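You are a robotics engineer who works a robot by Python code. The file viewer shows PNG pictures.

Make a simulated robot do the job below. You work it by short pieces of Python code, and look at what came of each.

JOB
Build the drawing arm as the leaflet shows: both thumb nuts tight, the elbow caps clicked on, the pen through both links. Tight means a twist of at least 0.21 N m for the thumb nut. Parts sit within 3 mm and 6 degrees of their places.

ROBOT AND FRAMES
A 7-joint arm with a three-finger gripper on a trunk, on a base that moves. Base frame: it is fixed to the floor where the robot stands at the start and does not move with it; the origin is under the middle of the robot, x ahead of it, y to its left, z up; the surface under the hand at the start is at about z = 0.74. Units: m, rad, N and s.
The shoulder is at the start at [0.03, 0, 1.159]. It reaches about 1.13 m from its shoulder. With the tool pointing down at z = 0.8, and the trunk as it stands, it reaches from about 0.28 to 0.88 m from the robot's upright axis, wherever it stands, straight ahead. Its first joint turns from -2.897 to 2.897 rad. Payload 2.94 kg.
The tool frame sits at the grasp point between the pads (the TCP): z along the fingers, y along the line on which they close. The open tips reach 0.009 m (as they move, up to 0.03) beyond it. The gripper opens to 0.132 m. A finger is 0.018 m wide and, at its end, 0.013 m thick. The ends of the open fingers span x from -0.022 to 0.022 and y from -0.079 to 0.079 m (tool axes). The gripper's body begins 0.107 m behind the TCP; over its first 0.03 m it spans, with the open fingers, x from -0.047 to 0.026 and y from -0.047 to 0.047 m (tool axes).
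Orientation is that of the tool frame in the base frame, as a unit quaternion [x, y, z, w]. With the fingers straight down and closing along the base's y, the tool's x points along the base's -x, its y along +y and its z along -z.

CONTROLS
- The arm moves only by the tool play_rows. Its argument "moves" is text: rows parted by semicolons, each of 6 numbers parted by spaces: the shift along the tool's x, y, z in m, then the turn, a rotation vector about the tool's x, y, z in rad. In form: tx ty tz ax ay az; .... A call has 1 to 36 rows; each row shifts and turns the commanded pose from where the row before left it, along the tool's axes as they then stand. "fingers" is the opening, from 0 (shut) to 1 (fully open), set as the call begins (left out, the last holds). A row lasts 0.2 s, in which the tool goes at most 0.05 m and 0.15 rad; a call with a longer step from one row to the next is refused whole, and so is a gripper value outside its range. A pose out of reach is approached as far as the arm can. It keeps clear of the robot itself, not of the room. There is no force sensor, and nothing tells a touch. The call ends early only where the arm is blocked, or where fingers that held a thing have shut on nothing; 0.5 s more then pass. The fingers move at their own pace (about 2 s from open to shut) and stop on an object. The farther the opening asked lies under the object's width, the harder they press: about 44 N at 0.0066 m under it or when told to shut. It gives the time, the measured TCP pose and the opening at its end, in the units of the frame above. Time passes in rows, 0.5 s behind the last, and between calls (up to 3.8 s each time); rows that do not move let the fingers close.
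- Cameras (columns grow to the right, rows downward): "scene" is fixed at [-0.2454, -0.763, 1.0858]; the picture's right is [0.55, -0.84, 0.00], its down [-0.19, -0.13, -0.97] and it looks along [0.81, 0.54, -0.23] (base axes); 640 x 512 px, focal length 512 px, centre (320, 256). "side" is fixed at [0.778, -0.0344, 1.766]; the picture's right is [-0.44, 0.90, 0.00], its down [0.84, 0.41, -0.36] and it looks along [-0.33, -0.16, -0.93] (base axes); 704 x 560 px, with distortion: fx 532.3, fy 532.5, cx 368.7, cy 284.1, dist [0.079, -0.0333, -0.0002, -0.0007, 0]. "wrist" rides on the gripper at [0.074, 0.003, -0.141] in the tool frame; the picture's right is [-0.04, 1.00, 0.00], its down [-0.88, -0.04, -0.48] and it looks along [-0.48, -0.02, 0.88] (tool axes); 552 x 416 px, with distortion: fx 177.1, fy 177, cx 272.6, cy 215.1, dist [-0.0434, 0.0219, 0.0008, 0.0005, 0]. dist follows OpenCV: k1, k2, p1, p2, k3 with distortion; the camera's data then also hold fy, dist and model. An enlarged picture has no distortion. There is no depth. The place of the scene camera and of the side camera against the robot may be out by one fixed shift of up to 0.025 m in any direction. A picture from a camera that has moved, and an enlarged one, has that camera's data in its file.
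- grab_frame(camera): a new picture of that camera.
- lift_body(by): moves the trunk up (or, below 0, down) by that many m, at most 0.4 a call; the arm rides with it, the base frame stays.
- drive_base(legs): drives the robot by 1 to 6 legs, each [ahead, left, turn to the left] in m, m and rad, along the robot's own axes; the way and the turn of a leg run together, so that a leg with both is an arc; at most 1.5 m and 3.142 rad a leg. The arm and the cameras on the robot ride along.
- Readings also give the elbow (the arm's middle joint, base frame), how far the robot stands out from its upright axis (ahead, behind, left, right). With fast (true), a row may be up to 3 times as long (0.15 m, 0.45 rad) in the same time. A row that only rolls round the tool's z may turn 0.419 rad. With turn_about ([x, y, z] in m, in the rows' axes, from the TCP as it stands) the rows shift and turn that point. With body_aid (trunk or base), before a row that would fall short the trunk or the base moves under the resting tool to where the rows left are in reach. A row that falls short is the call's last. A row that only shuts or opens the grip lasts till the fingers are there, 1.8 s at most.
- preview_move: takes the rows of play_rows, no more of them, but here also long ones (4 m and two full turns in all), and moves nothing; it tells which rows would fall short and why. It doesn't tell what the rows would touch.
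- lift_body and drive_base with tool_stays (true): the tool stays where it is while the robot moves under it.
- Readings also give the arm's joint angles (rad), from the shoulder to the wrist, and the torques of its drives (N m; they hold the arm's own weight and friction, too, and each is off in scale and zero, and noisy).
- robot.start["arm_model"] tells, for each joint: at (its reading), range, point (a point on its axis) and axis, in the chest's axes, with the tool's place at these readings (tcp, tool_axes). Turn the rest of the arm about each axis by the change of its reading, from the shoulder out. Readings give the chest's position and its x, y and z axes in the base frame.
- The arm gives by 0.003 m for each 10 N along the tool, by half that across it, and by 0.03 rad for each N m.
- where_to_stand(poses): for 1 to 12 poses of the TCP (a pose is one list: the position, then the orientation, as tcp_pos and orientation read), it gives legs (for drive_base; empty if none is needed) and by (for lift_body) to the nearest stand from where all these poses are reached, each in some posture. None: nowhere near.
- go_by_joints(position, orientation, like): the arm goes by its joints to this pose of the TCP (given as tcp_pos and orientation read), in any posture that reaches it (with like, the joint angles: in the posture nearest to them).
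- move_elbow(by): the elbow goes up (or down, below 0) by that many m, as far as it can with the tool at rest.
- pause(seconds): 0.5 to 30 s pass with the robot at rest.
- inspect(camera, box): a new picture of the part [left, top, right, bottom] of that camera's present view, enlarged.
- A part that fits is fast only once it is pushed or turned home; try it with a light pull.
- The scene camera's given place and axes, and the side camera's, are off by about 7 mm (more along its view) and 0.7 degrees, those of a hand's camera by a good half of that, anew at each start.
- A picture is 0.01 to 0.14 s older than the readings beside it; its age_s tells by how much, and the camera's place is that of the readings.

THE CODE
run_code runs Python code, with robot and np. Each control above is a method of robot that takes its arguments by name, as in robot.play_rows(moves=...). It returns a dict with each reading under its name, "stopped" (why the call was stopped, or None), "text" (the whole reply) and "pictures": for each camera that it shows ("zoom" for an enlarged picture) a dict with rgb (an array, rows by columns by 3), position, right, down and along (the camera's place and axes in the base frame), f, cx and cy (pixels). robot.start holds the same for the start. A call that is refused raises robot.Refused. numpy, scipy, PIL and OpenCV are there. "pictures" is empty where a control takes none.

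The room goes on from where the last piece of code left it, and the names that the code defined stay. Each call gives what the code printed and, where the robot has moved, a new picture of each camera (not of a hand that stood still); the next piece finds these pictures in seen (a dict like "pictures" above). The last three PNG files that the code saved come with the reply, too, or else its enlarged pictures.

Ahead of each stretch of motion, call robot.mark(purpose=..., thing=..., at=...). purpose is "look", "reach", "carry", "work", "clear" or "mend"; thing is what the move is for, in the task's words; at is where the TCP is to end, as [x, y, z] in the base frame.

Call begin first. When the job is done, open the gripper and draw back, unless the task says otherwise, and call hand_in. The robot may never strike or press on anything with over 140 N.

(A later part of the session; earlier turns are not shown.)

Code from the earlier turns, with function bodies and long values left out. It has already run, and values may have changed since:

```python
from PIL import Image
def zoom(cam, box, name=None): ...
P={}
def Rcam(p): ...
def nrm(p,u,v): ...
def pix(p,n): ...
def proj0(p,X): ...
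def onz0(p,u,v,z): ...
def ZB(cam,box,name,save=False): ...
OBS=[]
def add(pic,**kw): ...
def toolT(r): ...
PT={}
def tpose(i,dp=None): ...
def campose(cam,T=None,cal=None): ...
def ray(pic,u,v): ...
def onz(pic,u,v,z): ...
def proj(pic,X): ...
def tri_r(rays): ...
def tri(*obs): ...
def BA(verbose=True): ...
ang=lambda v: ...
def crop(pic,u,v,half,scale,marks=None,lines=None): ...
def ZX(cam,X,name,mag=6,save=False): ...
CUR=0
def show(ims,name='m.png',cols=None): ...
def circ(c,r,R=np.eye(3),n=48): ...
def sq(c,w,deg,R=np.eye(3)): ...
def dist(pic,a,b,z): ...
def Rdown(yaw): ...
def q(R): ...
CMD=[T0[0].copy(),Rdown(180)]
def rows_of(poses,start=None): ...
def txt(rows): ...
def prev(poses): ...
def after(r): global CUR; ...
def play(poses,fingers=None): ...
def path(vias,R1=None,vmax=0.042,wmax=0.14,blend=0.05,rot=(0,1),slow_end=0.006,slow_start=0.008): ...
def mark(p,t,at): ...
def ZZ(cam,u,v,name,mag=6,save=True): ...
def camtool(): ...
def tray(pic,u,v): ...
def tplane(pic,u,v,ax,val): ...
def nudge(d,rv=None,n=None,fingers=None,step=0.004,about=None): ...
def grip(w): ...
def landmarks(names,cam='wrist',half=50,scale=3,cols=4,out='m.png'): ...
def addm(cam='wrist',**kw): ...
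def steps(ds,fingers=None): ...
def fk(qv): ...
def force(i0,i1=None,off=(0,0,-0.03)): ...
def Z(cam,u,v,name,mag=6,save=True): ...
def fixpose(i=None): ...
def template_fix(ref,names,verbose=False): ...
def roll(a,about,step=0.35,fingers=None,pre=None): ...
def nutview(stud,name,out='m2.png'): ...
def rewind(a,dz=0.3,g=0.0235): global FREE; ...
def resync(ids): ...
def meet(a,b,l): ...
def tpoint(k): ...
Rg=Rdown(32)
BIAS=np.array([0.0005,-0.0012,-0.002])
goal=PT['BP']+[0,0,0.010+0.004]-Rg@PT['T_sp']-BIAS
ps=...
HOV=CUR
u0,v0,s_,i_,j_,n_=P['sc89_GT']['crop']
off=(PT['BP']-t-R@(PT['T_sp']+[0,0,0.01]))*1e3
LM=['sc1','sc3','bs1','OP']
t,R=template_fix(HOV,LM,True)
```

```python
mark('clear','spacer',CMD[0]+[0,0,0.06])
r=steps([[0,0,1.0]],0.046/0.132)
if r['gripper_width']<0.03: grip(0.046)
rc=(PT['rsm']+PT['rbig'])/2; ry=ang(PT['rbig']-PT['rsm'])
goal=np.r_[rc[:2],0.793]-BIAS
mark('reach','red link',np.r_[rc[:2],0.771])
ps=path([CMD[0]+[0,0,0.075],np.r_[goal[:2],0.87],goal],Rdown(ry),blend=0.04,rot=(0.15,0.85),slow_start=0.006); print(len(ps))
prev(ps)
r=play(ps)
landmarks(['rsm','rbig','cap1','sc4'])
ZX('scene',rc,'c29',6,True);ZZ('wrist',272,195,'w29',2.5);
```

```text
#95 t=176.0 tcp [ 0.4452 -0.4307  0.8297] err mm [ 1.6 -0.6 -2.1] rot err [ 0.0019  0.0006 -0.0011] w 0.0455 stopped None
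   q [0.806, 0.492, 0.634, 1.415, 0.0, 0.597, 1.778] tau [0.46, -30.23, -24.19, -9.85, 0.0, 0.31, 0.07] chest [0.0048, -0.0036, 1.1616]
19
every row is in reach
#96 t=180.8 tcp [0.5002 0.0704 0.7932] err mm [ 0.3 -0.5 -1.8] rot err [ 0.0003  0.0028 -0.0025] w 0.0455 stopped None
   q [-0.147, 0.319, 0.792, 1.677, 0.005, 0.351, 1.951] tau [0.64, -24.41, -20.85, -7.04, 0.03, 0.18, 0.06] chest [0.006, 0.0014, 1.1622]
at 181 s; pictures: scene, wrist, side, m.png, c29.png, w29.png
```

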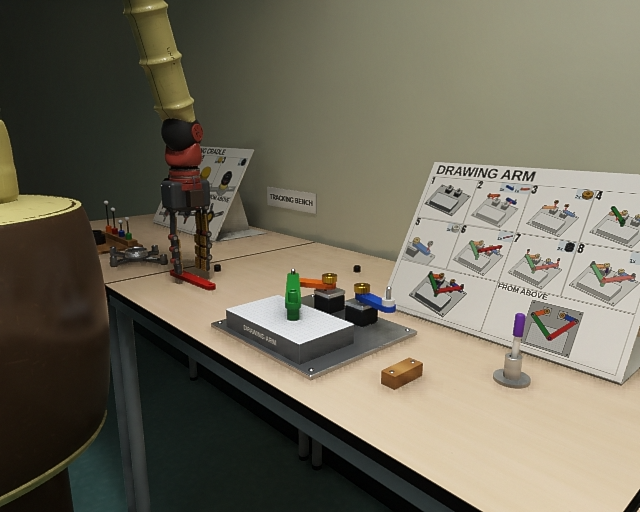

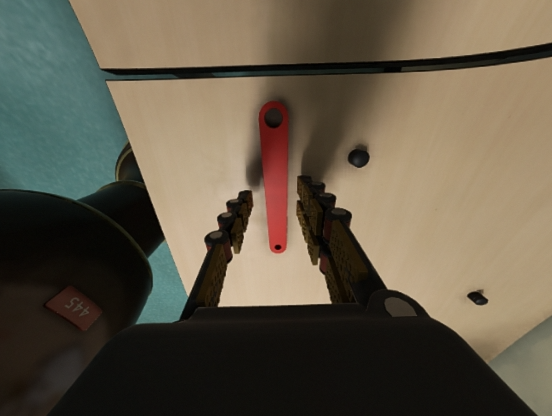

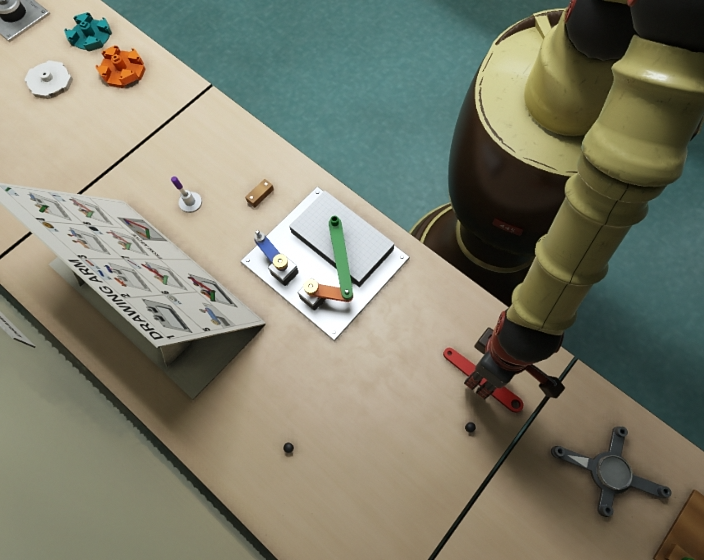

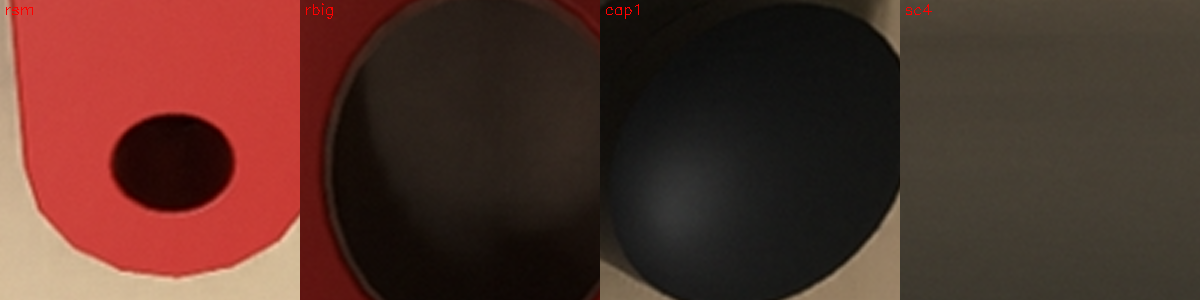

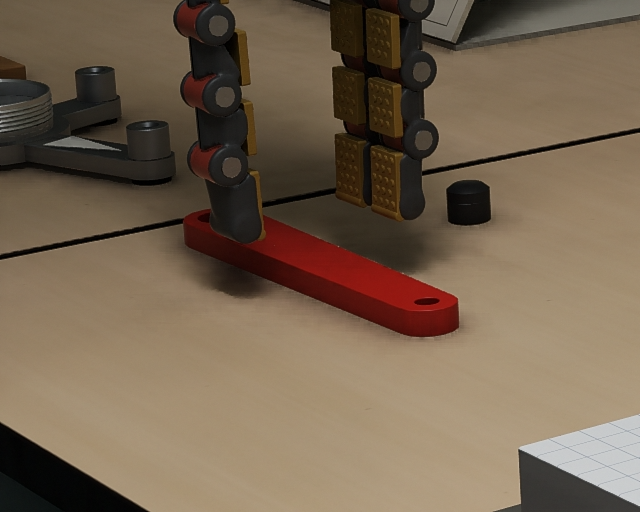

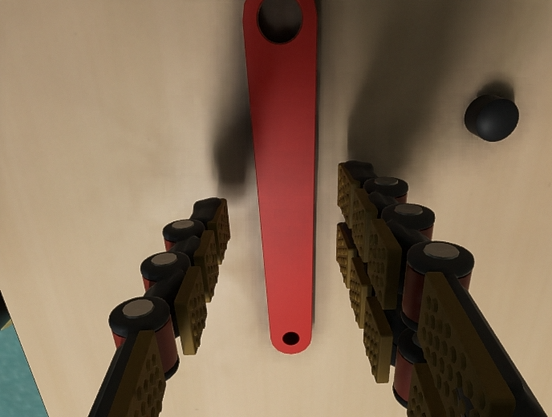

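```python
addm(rsm=(173,162)); add('w29',rbig=(280,18,2)); t,R=fixpose()
d=np.r_[rc[:2],0.7715]-t-R@np.array([0,0.0005,0.022])*[1,1,0]+[-0.0003,0.0005,0]; print(d); assert np.abs(d[:2]).max()<0.004
nudge(d,step=0.008)
r=grip(0); print(force(CUR-2))
t,R=tpose(CUR); PT['T_rs']=R.T@(PT['rsm']-t); PT['T_rb']=R.T@(PT['rbig']-t)
landmarks(['T_rs','T_rb'],half=100,scale=2,cols=2)
ZX('scene',rc,'c30',6,True);
```

```text
pose fix [-0.0013  0.0011 -0.0004  0.0003  0.0002  0.    ] res [-0.2 -0.1 -0.6 -0.2]
[ 0.0008 -0.0012 -0.0213]
#97 t=181.8 tcp [0.5003 0.0711 0.7707] err mm [-0.4  1.3 -3. ] rot err [ 0.0003  0.0028 -0.0025] w 0.0455 stopped None
   q [-0.147, 0.361, 0.808, 1.651, 0.005, 0.319, 1.95] tau [0.45, -25.52, -20.49, -6.19, 0.02, 0.18, 0.07] chest [0.0062, 0.0014, 1.1622]
#98 t=183.2 tcp [0.5004 0.0706 0.771 ] err mm [-0.3  0.8 -2.7] rot err [-0.0021  0.0059  0.0003] w 0.0251 stopped None
   q [-0.145, 0.363, 0.806, 1.649, 0.0, 0.325, 1.955] tau [0.91, -24.69, -20.44, -6.34, 0.05, 0.22, 0.0] chest [0.0059, 0.0013, 1.1622]
[-0.4  -0.16 -0.01  0.04]
at 183 s; pictures: scene, wrist, side, m.png, c30.png
```

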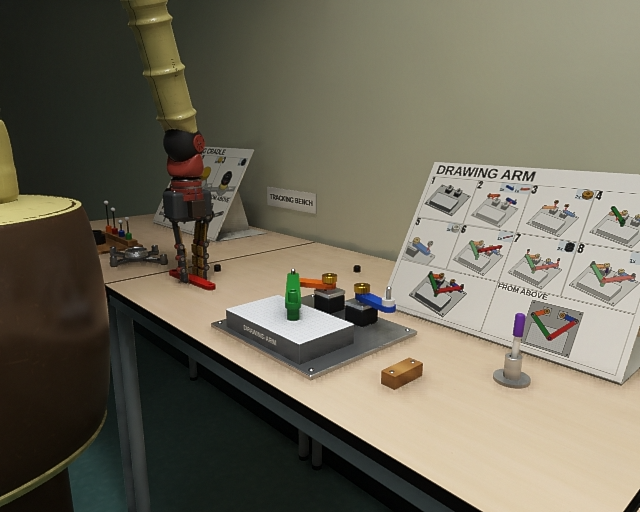

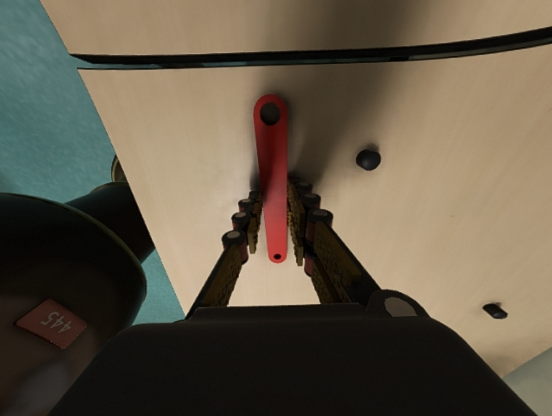

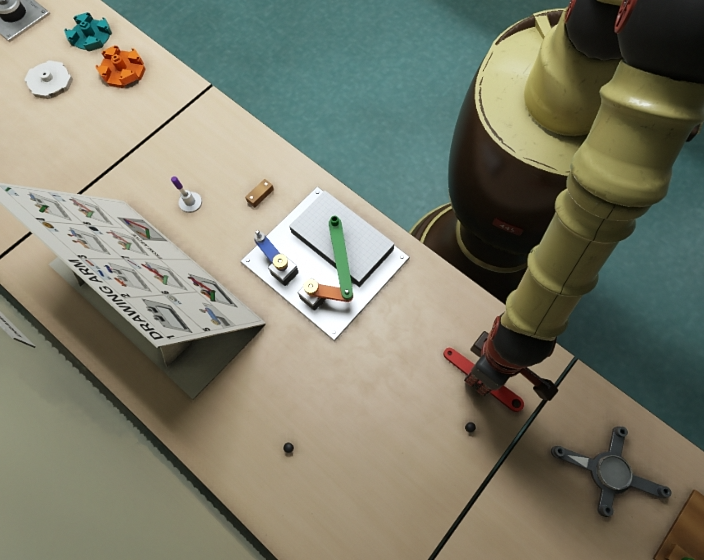

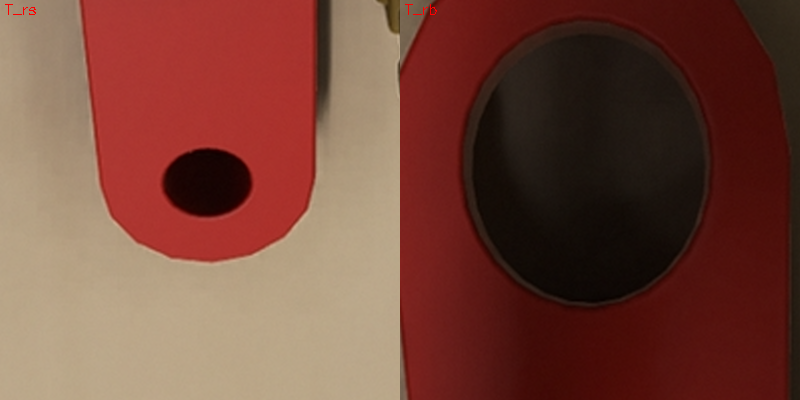

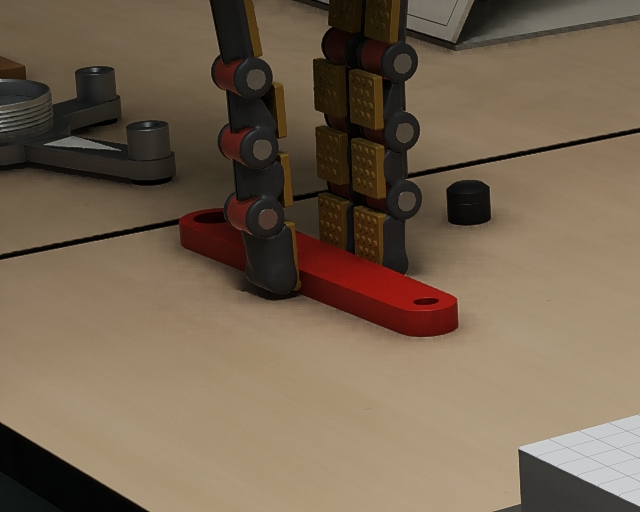

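```python
addm(T_rs=(207,182.5),T_rb=(587,163)); add('c30',T_rs=(426,301))
for k in('T_rs','T_rb'):
    o=[o for o in OBS if o[1]==k][0]; PT[k]=R.T@(onz(o[0],o[2],o[3],0.7497)-t); print(k,PT[k])
v=PT['T_rb']-PT['T_rs']; print(np.linalg.norm(v)); assert abs(np.linalg.norm(v)-0.15)<0.002
PT['GT']=tri(*[(o[0],o[2],o[3]) for o in OBS if o[1]=='GT'])[0]
Rg=Rdown(ang(PT['GT']-PT['BP'])+ang(v)+0.08); BIAS=np.array([0.0013,-0.0010,-0.0022])
goal=PT['BP']+[0,0,0.010+0.004]-Rg@PT['T_rs']-BIAS
ps=path([CMD[0]+[0,0,0.125],goal+[0,0,0.03],goal],Rg,blend=0.07,rot=(0.15,0.85),slow_start=0.004,slow_end=0.003); print(len(ps))
prev(ps)
mark('carry','red link',goal-[0,0,0.024])
r=play(ps); HOV=CUR
landmarks(['sc1','sc2','sc3','sc4','OP','bs1','BP','T_rs'])
landmarks(['T_rb'],half=100,scale=3,cols=1,out='m2.png'); a=np.array(Image.open('m2.png'))
landmarks(['T_rs','T_rb'],'scene',75,2,cols=1,out='m2.png'); b=np.array(Image.open('m2.png'))
landmarks(['T_rs','T_rb'],'side',50,3,cols=1,out='m2.png'); c=np.array(Image.open('m2.png'))
Image.fromarray(np.hstack([a,b,c])).save('m2.png')
```

```text
T_rs [-0.0733  0.0011  0.0215]
T_rb [ 0.0763 -0.0005  0.021 ]
0.1496235436061394
18
every row is in reach
#99 t=188.0 tcp [ 0.4023 -0.3711  0.8668] err mm [1.9 1.  0.1] rot err [-0.0036  0.0018 -0.0015] w 0.0251 stopped None
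   q [0.785, 0.286, 0.682, 1.628, -0.005, 0.538, 0.154] tau [0.81, -25.29, -22.88, -9.39, 0.08, 0.41, 0.04] chest [0.0048, -0.0029, 1.1617]
at 188 s; pictures: scene, wrist, side, m.png, m2.png
```

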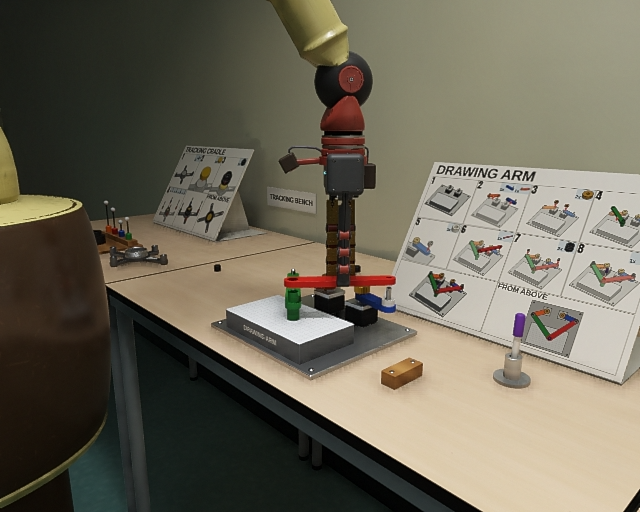

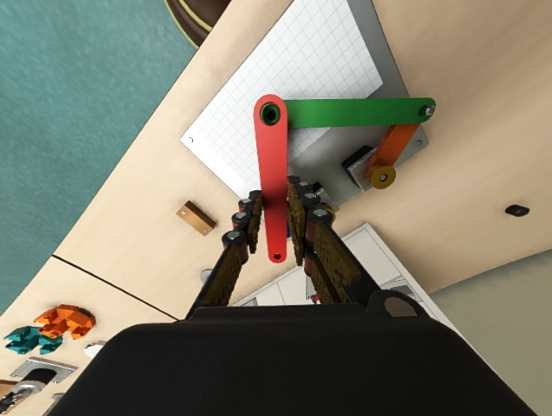

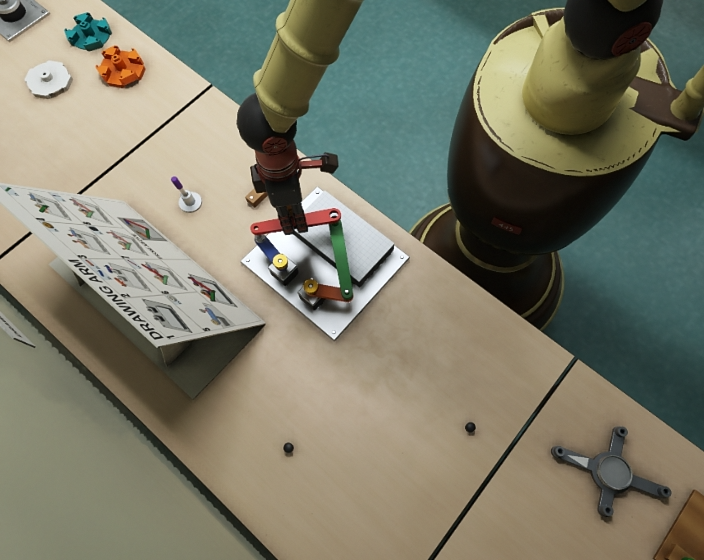

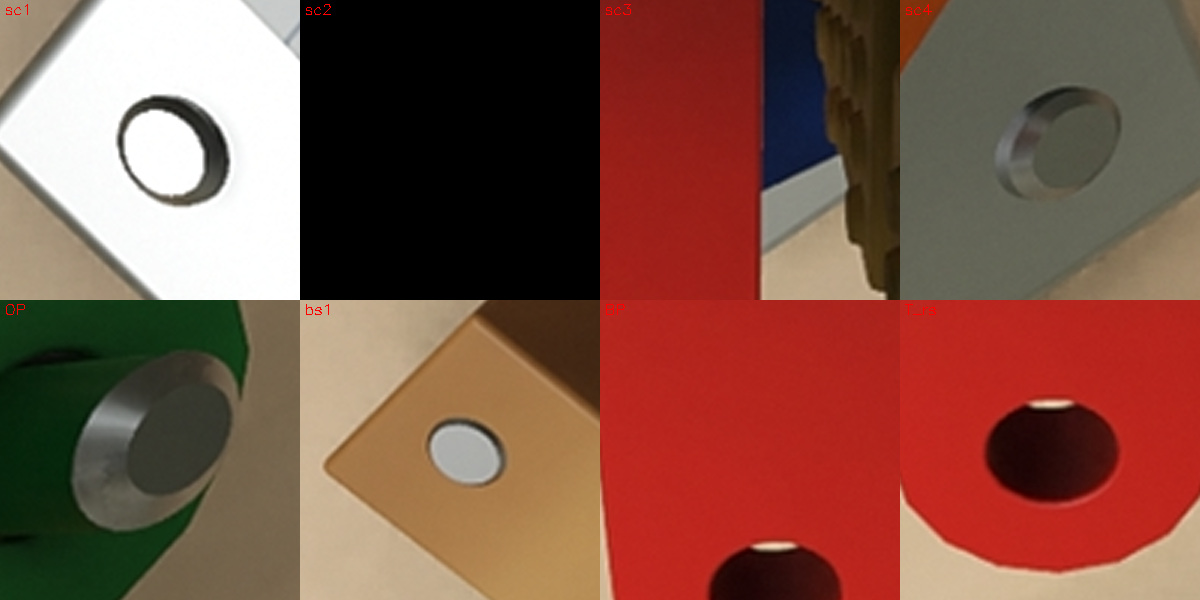

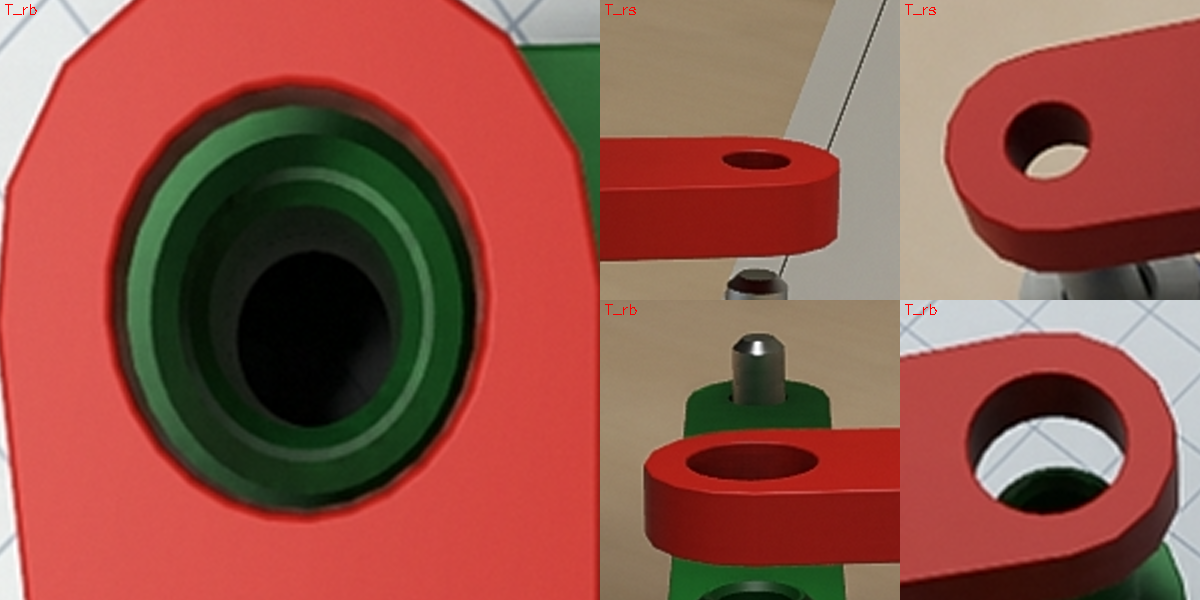

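```python
addm(sc1=(164,152),sc4=(1074,146),OP=(179,439),bs1=(465,454),T_rs=(1052,452),T_rb=(298,299))
addm('scene',T_rs=(156,160),T_rb=(152,461)); addm('side',T_rs=(148,140),T_rb=(147,443))
u0,v0,s_,*_=P['wr%d_T_rb'%CUR]['crop']; add('wr%d_T_rb'%CUR,GT=(u0+305/s_,v0+314/s_))
BA(False); t,R=tpose(CUR)
def redoff():
    t,R=tpose(CUR)
    a=(PT['BP']-t-R@(PT['T_rs']+[0,0,0.01]))*1e3; b=(PT['GT']-t-R@(PT['T_rb']+[0,0,0.01]))*1e3; print('pin',a,'tube',b,'tool axes',R.T@a,R.T@b,'err',(t-CMD[0])*1e3); return a,b
print(PT['T_rs'],PT['T_rb'],PT['GT'],PT['BP'],PT['OP']); a,b=redoff()
```

```text
rms 0.3930000414931064 cost 68.09455679288774
scene [-0.002   0.0005 -0.001  -0.0183  0.0048  0.0012]
side [-0.0013  0.0005  0.0028  0.0001 -0.0028  0.0018]
wrist [-0.005   0.0023  0.0015  0.0038  0.0026 -0.    ]
shift [-0.0063  0.0038 -0.0125]
pose 0 [ 0.001   0.     -0.0004 -0.0011 -0.0004 -0.0002]
pose 1 [ 0.0001 -0.0012 -0.0007  0.0002 -0.0001 -0.0003]
pose 2 [ 0.0001  0.0007  0.0012 -0.0009  0.0004  0.0015]
pose 4 [ 0. -0. -0.  0. -0. -0.]
pose 5 [-0.0002  0.0002 -0.0002  0.0003  0.0015  0.0002]
pose 6 [-0.0005  0.0003 -0.0003 -0.0005 -0.0003  0.0003]
pose 11 [-0.0006  0.0002 -0.0004 -0.0002 -0.0001  0.0003]
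pose 14 [-0.0006 -0.0006 -0.001  -0.0011 -0.0014 -0.0004]
pose 19 [-0.0005  0.0006  0.0009  0.0007 -0.0009  0.    ]
pose 24 [ 0.0004 -0.0002  0.0005  0.     -0.     -0.0004]
pose 25 [-0.      0.0001 -0.0003 -0.      0.0007 -0.0007]
pose 26 [ 0.0007 -0.0007 -0.0008 -0.     -0.0004 -0.0005]
pose 27 [ 0.     -0.0009  0.0009  0.0002  0.0009  0.0001]
pose 28 [-0.0003  0.0001 -0.0004  0.0007 -0.0017 -0.0012]
pose 54 [ 0.0006  0.0003  0.0004  0.0001 -0.0001  0.    ]
pose 56 [-0.0001 -0.0002 -0.0012 -0.0001 -0.0003  0.0003]
pose 57 [ 0.0007 -0.0002  0.0002  0.0001 -0.0011 -0.0006]
pose 58 [ 0.0005  0.0001  0.0011  0.      0.0002 -0.0007]
pose 59 [-0.0001  0.0008 -0.0003  0.0002  0.0003 -0.0005]
pose 81 [0.0001 0.0008 0.0013 0.0017 0.0003 0.001 ]
pose 83 [-0.0001 -0.0002 -0.0005  0.0003 -0.0004  0.0007]
pose 84 [ 0.     -0.0011  0.0002 -0.0001 -0.0001  0.0009]
pose 85 [ 0.0003 -0.0007  0.0005 -0.0012 -0.0007 -0.0013]
pose 86 [ 0.0003  0.0003 -0.0006  0.0004 -0.      0.0014]
pose 87 [ 0.0002  0.0009  0.0003 -0.     -0.0004  0.0006]
pose 89 [-0.0005 -0.0001  0.      0.0002  0.0003  0.0012]
pose 92 [-0.0001 -0.      0.0001 -0.0005  0.     -0.0002]
pose 93 [ 0.0001  0.0005  0.0003  0.0003 -0.0001  0.0001]
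pose 94 [-0.0006  0.      0.0008  0.      0.0007  0.0002]
pose 96 [-0.0007  0.001  -0.0004  0.0003  0.0001  0.0001]
pose 98 [ 0.0003 -0.0004 -0.0002  0.     -0.      0.0001]
pose 99 [-0.0007 -0.0007 -0.0005  0.0008  0.0002 -0.002 ]
[-0.0735  0.0008  0.0219] [ 0.0763 -0.0007  0.0218] [ 0.3557 -0.311   0.8263] [ 0.4465 -0.431   0.829 ] [ 0.4774 -0.2232  0.8189]
pin [ 0.6119 -0.4665 -5.5772] tube [ 0.1324  0.0016 -8.2339] tool axes [-0.733   0.2325  5.5773] [-0.0687  0.134   8.2335] err [ 1.2227  0.2372 -0.3724]
at 188 s; pictures: none, as the robot has not moved
```

```python
r=steps([[0.15,0.05,-2],[0,0,-3],[0,0,-2],[0,0,-1.5]])
print(force(HOV)); LM=['sc1','sc4','bs1','OP']
t,R=template_fix(HOV,LM,True); a,b=redoff()
def redview():
    landmarks(['T_rb'],half=100,scale=3,cols=1,out='m2.png'); a=np.array(Image.open('m2.png'))
    landmarks(['T_rs','T_rb'],'scene',75,2,cols=1,out='m2.png'); b=np.array(Image.open('m2.png'))
    landmarks(['T_rs','T_rb'],'side',50,3,cols=1,out='m2.png'); c=np.array(Image.open('m2.png'))
    Image.fromarray(np.hstack([a,b,c])).save('m2.png')
redview()
```

```text
#100 t=189.3 tcp [ 0.4022 -0.3725  0.8569] err mm [ 1.7 -0.5 -1.3] rot err [-0.0027  0.0036 -0.0006] w 0.0251 stopped None
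   q [0.787, 0.305, 0.689, 1.618, -0.003, 0.525, 0.147] tau [0.67, -26.13, -22.8, -9.17, 0.07, 0.4, 0.05] chest [0.0048, -0.003, 1.1617]
[-0.08  0.16  0.63 -0.  ]
sc1 0.99036694 0 2
sc4 0.9723513 1 -1
bs1 0.9424809 0 2
OP 0.87797546 1 0
pose fix [-0.0002  0.0001 -0.0002  0.0002 -0.0003 -0.0015] res [-0.1 -0.  -0.   0.5  0.1 -0.3  0.  -0.2]
pin [0.1709 0.0387 4.1794] tube [-0.1453  0.6304  1.3694] tool axes [-0.071   0.1431 -4.18  ] [ 0.5927  0.2533 -1.3705] err [ 1.4748 -0.3881 -1.5538]
at 189 s; pictures: scene, wrist, side, m2.png
```

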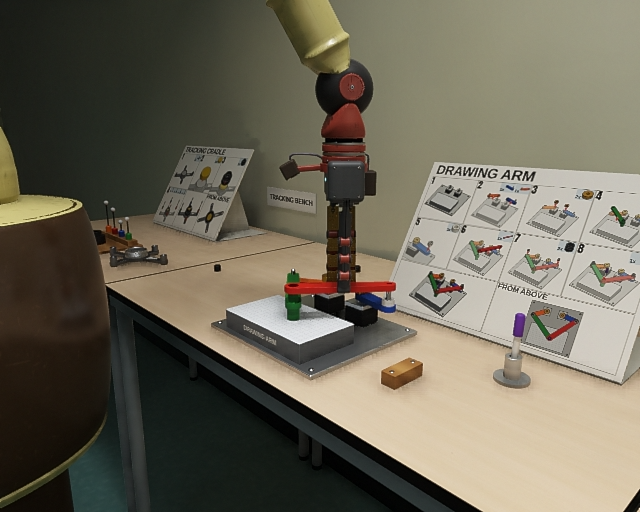

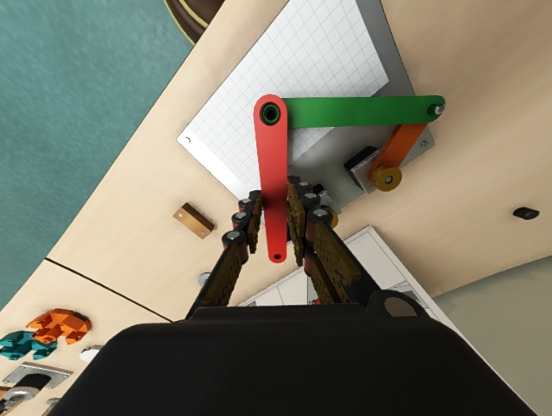

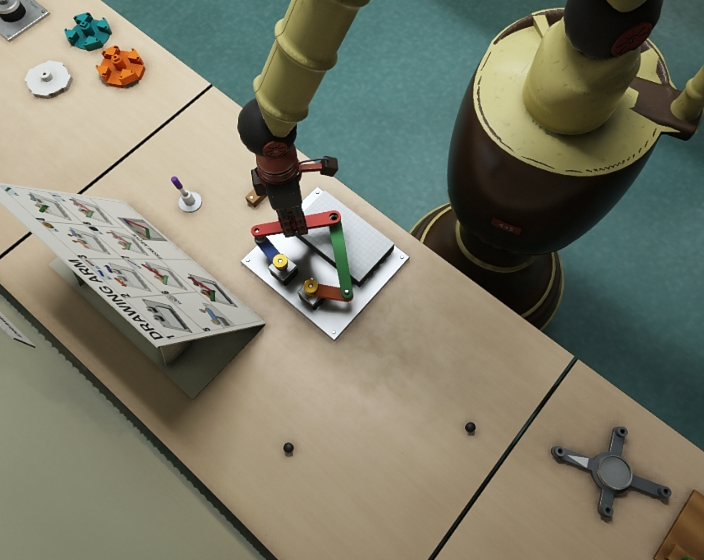

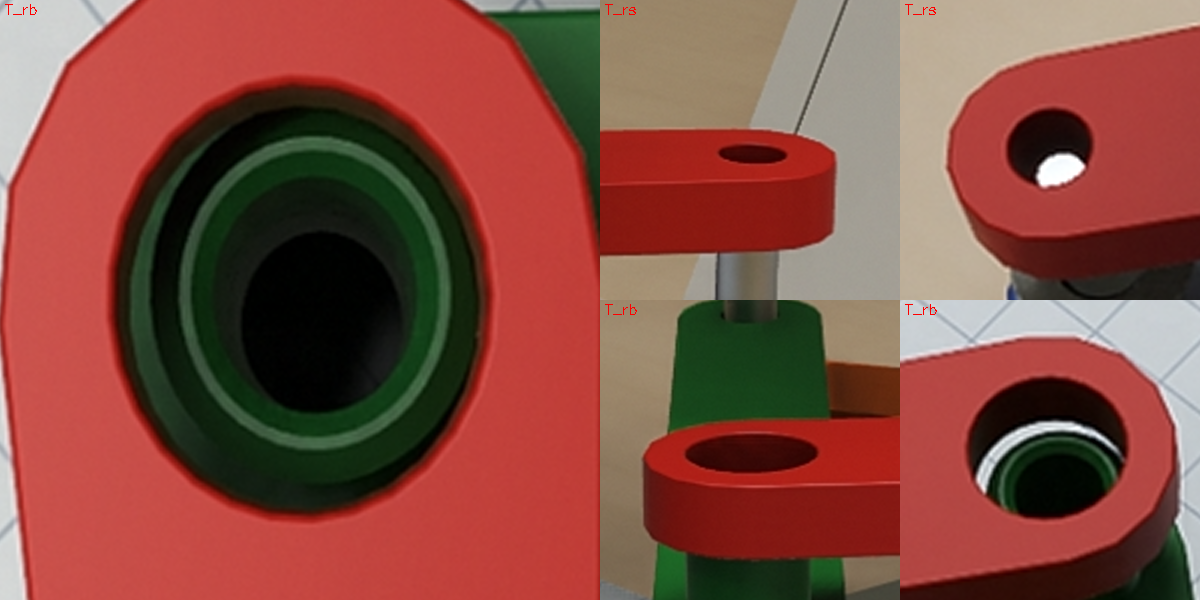

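```python
r=steps([[0.1,0.2,-2],[0,0,-3],[0,0,-4],[0,0,-3.5],[0,0,-2.5],[0,0,-1.8]])
print(force(HOV))
t,R=template_fix(HOV,LM,True); a,b=redoff()
redview(); ZX('scene',CMD[0]-[0,0,.03],'c25',4.2,True);
```

```text
#101 t=190.7 tcp [ 0.4022 -0.3722  0.8414] err mm [ 1.6 -0.4 -0. ] rot err [-0.0018  0.0009 -0.0033] w 0.0251 stopped None
   q [0.789, 0.332, 0.7, 1.604, 0.002, 0.501, 0.141] tau [2.25, -24.5, -22.13, -9.21, -0.55, -0.16, 0.04] chest [0.0041, -0.0011, 1.1613]
[-1.4  -3.77 -3.53  0.02]
sc1 0.9656945 1 -2
sc4 0.9371148 2 1
bs1 0.9504397 0 0
OP 0.7086251 4 1
pose fix [-0.0002 -0.0003 -0.0002 -0.     -0.0002  0.0016] res [-0.2  0.6  0.   0.   0.2 -0.3 -0.  -0.2]
pin [ 0.0716  0.1233 19.5704] tube [-0.2001  0.7487 16.9092] tool axes [  0.0364   0.0988 -19.5706] [  0.7032   0.2579 -16.9104] err [ 1.3709 -0.7113 -0.2178]
at 191 s; pictures: scene, wrist, side, m2.png, c25.png
```

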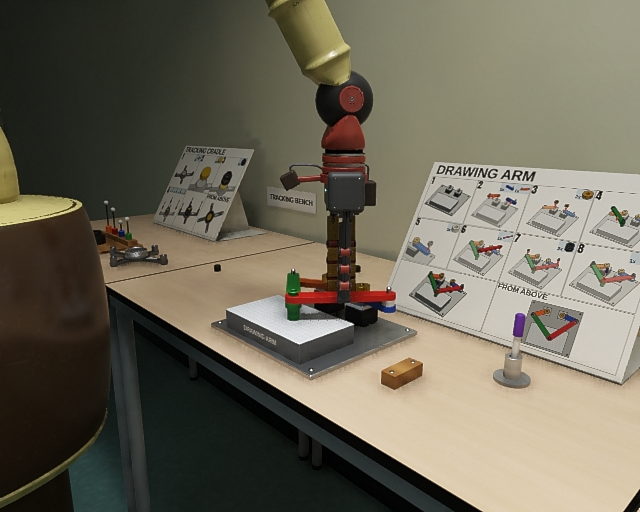

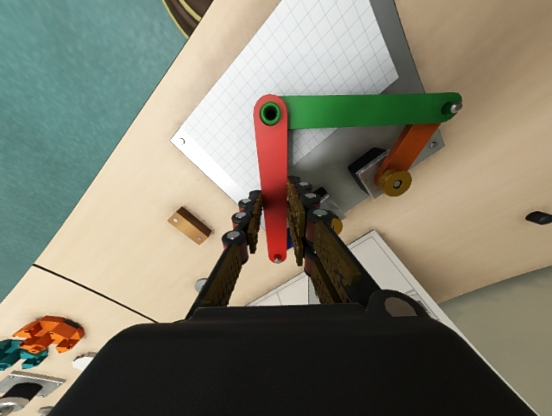

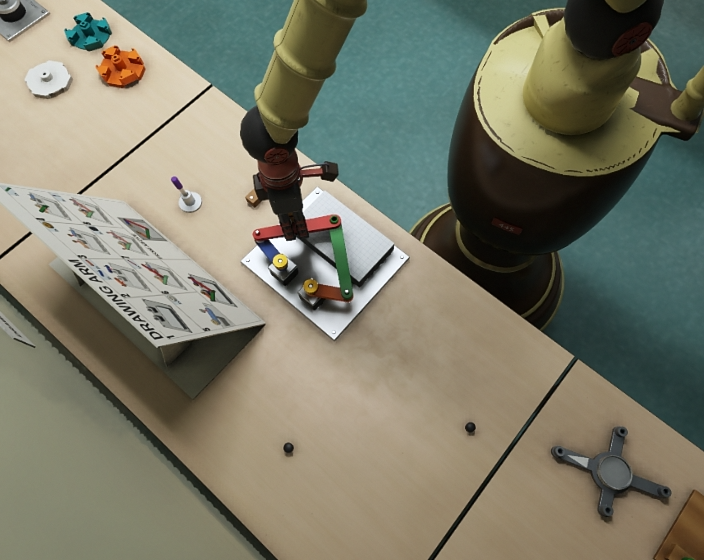

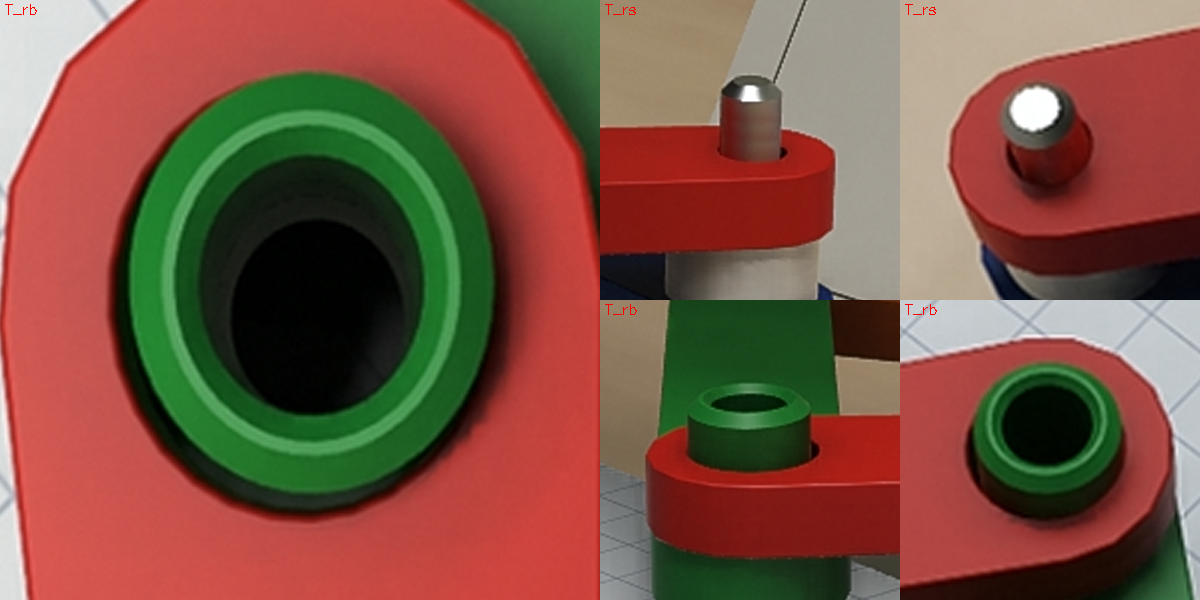

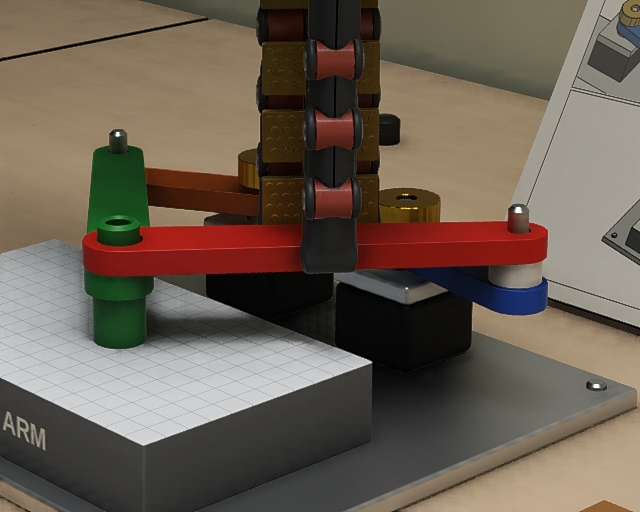

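```python
mark('clear','red link',CMD[0]+[0,0,0.05])
grip(0.040)
BIAS=np.array([0.0003,-0.0003,-0.002])
goal=np.r_[PT['cap1'][:2],0.795]-BIAS
mark('reach','elbow cap',np.r_[PT['cap1'][:2],0.771])
ps=path([CMD[0]+[0,0,0.06],np.r_[goal[:2],0.87],goal],Rdown(44),blend=0.035,rot=(0.12,0.88),slow_start=0.006); print(len(ps))
prev(ps)
r=play(ps)
def capview(k,X,R=np.eye(3),cams=('wrist','scene'),out='m.png'):
    ims=[]
    for c in cams:
        nm='%s%d_%s'%(c[:2],CUR,k)
        if nm not in P: ZX(c,X,nm)
        u,v=np.round(proj(nm,X-[0,0,0.007])[0]); h=100 if c=='wrist' else (60 if c=='scene' else 40); P[nm]['crop']=(u-h,v-h,300/h,len(ims),0,600)
        ims.append(crop(nm,u,v,h,300/h,lines=[proj(nm,circ(X-R@[0,0,z],0.009,R)) for z in(0.003,0.015)]))
        ims[-1]=(255*(ims[-1]/255.)**0.65).astype(np.uint8)
    show(ims,out)
capview('cap1',PT['cap1'])
ZX('scene',[0.42,-0.33,0.81],'c25',4.2,True);
```

```text
#102 t=191.6 tcp [ 0.4015 -0.3737  0.8402] err mm [ 0.9 -1.9 -1.2] rot err [-0.0009  0.0027 -0.0033] w 0.0399 stopped None
   q [0.789, 0.333, 0.702, 1.604, 0.0, 0.499, 0.143] tau [0.1, -26.19, -22.18, -8.56, -0.04, 0.31, 0.11] chest [0.0046, -0.0028, 1.1626]
18
every row is in reach
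#103 t=196.3 tcp [0.5934 0.082  0.796 ] err mm [ 0.6 -1.3 -1. ] rot err [-0.0007  0.0019  0.0035] w 0.0399 stopped None
   q [-0.143, 0.489, 0.684, 1.463, 0.003, 0.504, 2.51] tau [0.5, -28.93, -23.19, -8.89, 0.04, 0.37, 0.03] chest [0.0061, 0.0025, 1.1612]
at 196 s; pictures: scene, wrist, side, m.png, c25.png
```

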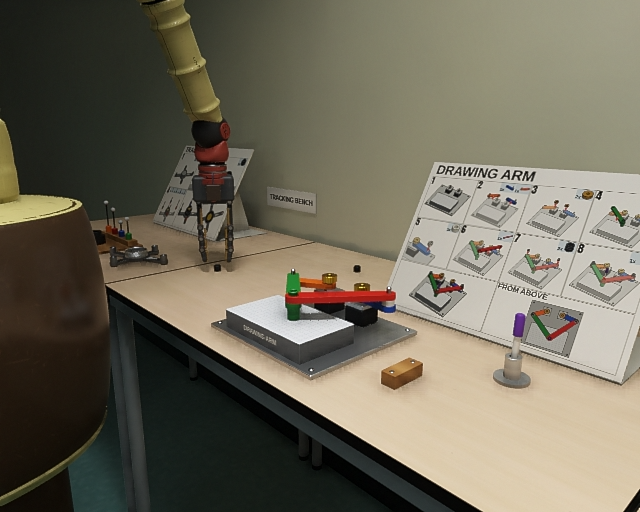

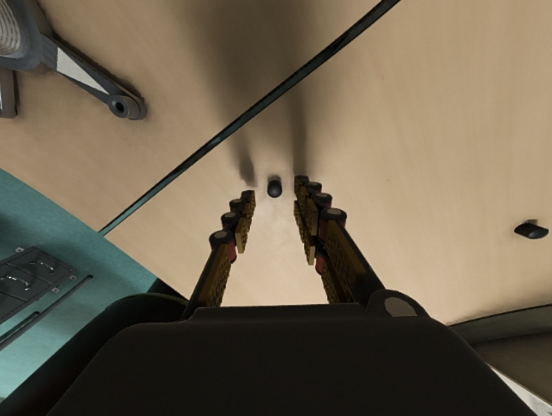

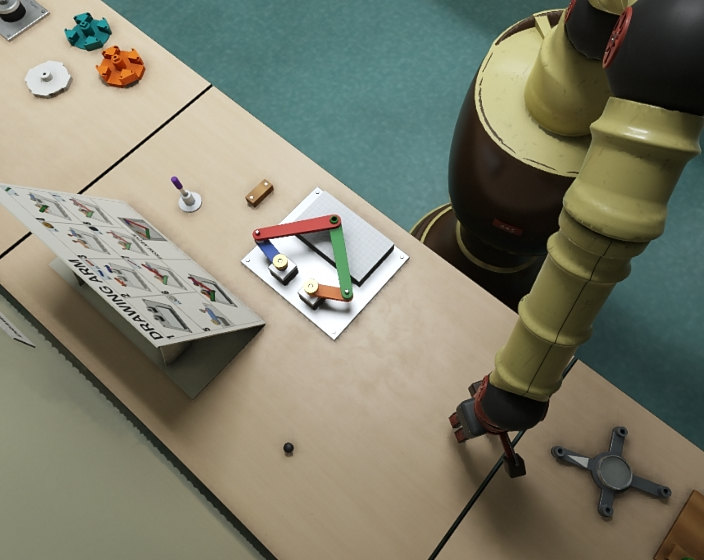

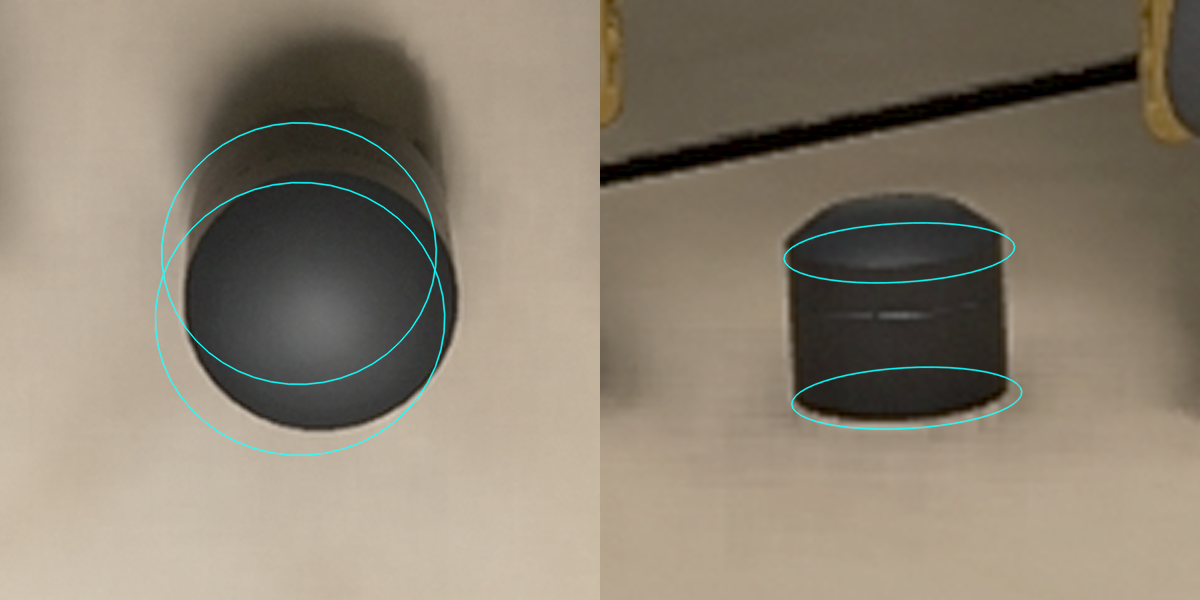

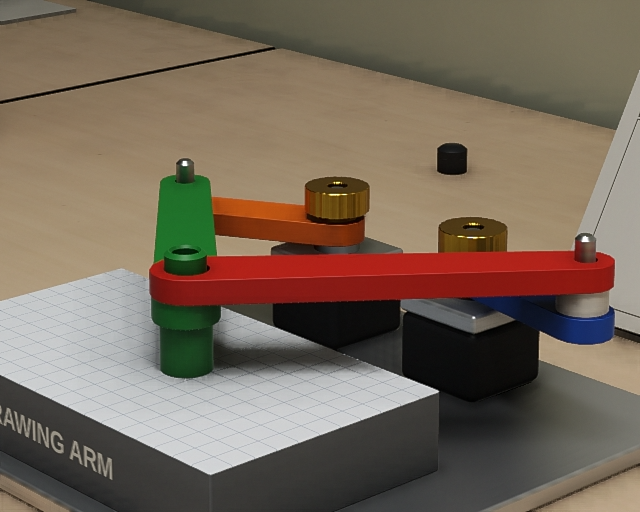

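```python
def cuv(nm,x,y):
    u0,v0,s,i,j,n=P[nm]['crop']; return nm,u0+(x-i*n)/s,v0+(y-j*n)/s
t,R=tpose(CUR); c=onz(*cuv('wr%d_cap1'%CUR,321,301),0.7527); print(c)
d=np.r_[c[:2],0.7725]-t-R@np.array([0,0.0007,0.022])*[1,1,0]; print(d); assert np.abs(d[:2]).max()<0.004
nudge(d,step=0.008)
r=grip(0); print(force(CUR-2))
capview('cap1',c+[0,0,0.003]); Image.fromarray(P['sc%d_cap1'%CUR]['rgb']).save('m2.png')
```

```text
[0.5953 0.0832 0.7527]
[ 0.0014  0.0017 -0.0235]
#104 t=197.4 tcp [0.5926 0.0844 0.7719] err mm [-1.7 -0.5 -1.6] rot err [-0.0015  0.0037  0.0027] w 0.0399 stopped None
   q [-0.147, 0.532, 0.695, 1.438, 0.003, 0.475, 2.515] tau [0.18, -30.11, -22.32, -7.95, -0.06, 0.2, 0.1] chest [0.0064, 0.0026, 1.1612]
#105 t=198.7 tcp [0.5926 0.0847 0.7723] err mm [-1.7 -0.2 -1.2] rot err [-0.0011  0.0082  0.0027] w 0.016 stopped None
   q [-0.147, 0.532, 0.695, 1.438, 0.002, 0.478, 2.517] tau [0.45, -29.94, -22.71, -8.3, -0.03, 0.3, 0.07] chest [0.0062, 0.0026, 1.1612]
[-0.12 -0.32  0.23 -0.03]
at 199 s; pictures: scene, wrist, side, m.png, m2.png
```

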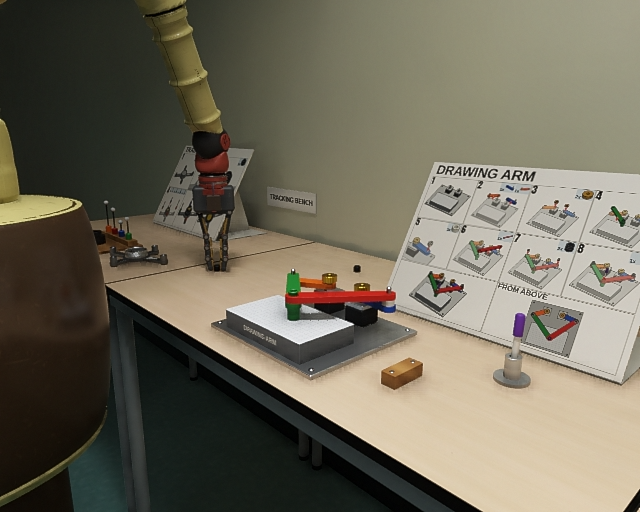

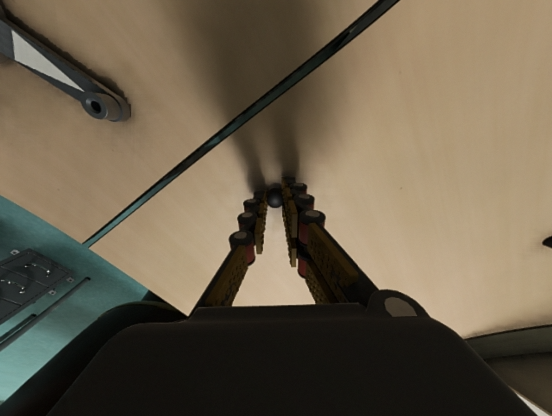

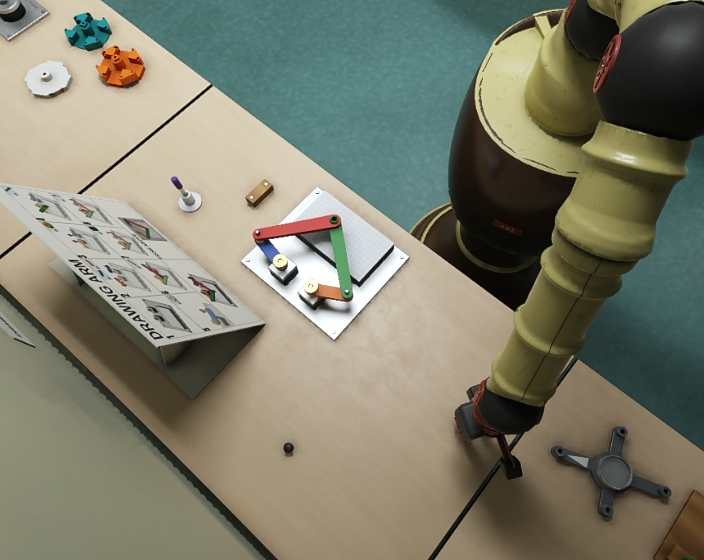

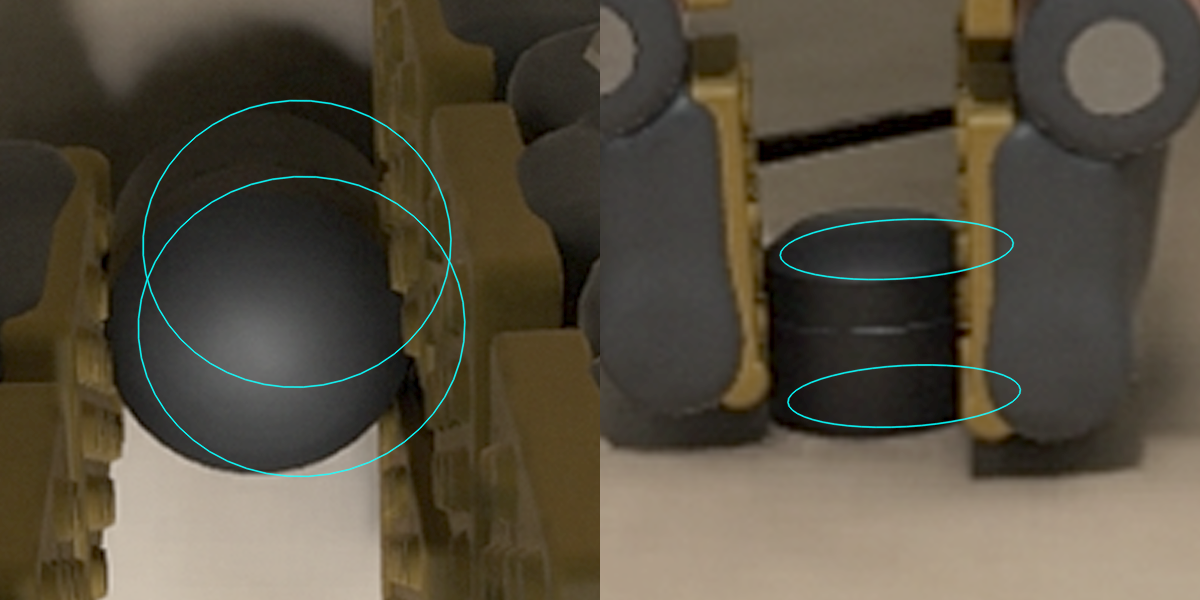

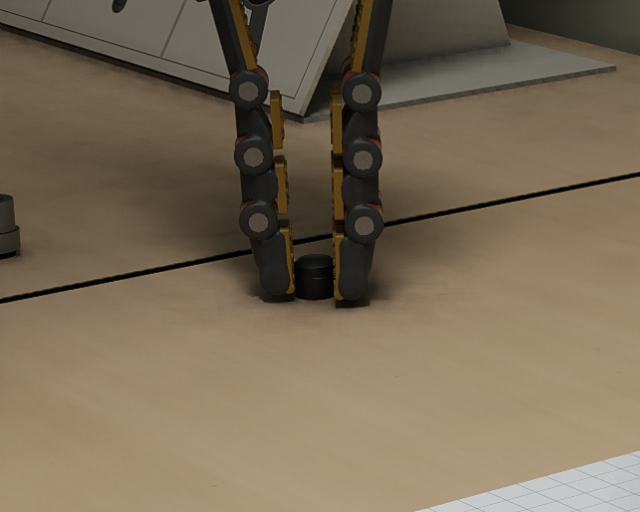

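```python
t,R=tpose(CUR); TC=R.T@(onz(*cuv('wr%d_cap1'%CUR,260,331),0.7527)-t); print(TC)
Rg=Rdown(36); BIAS=np.array([0.0005,-0.0008,-0.002])
goal=PT['OP']+[0,0,0.013+0.004]-Rg@TC-BIAS
ps=path([CMD[0]+[0,0,0.105],goal+[0,0,0.025],goal],Rg,blend=0.07,rot=(0.15,0.85),slow_start=0.004,slow_end=0.003); print(len(ps))
prev(ps)
mark('carry','elbow cap',goal-[0,0,0.006])
r=play(ps); HOV=CUR
landmarks(['sc1','sc2','sc3','sc4','BP','bs1','bs2','OP'])
def capT(out='m2.png',gamma=0.6):
    t,R=tpose(CUR); ims=[]
    for c in('wrist','scene','side'):
        nm='%s%d_cap'%(c[:2],CUR); X=t+R@(TC+[0,0,0.005])
        if nm not in P: ZX(c,X,nm); u,v=np.round(proj(nm,X)[0]); h=dict(wrist=84,scene=56,side=42)[c]; P[nm]['crop']=(u-h,v-h,252/h,len(ims),0,504)
        u0,v0,s,*_=P[nm]['crop']; h=252/s
        im=crop(nm,u0+h,v0+h,h,s+1e-9,lines=[proj(nm,circ(t+R@(TC+[0,0,z]),0.0085,R)) for z in(0,0.0127)]); ims.append((255*(im/255.)**gamma).astype(np.uint8))
    show(ims,out)
capT()
```

```text
[0.001  0.0008 0.0196]
15
every row is in reach
#106 t=203.1 tcp [ 0.475  -0.2219  0.8573] err mm [-0.7  0.4 -0.2] rot err [ 0.0013  0.0025 -0.0019] w 0.0154 stopped None
   q [0.466, 0.25, 0.716, 1.684, -0.002, 0.492, 2.051] tau [0.53, -23.66, -22.16, -8.87, 0.08, 0.36, 0.03] chest [0.0057, -0.0006, 1.1618]
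at 203 s; pictures: scene, wrist, side, m.png, m2.png
```

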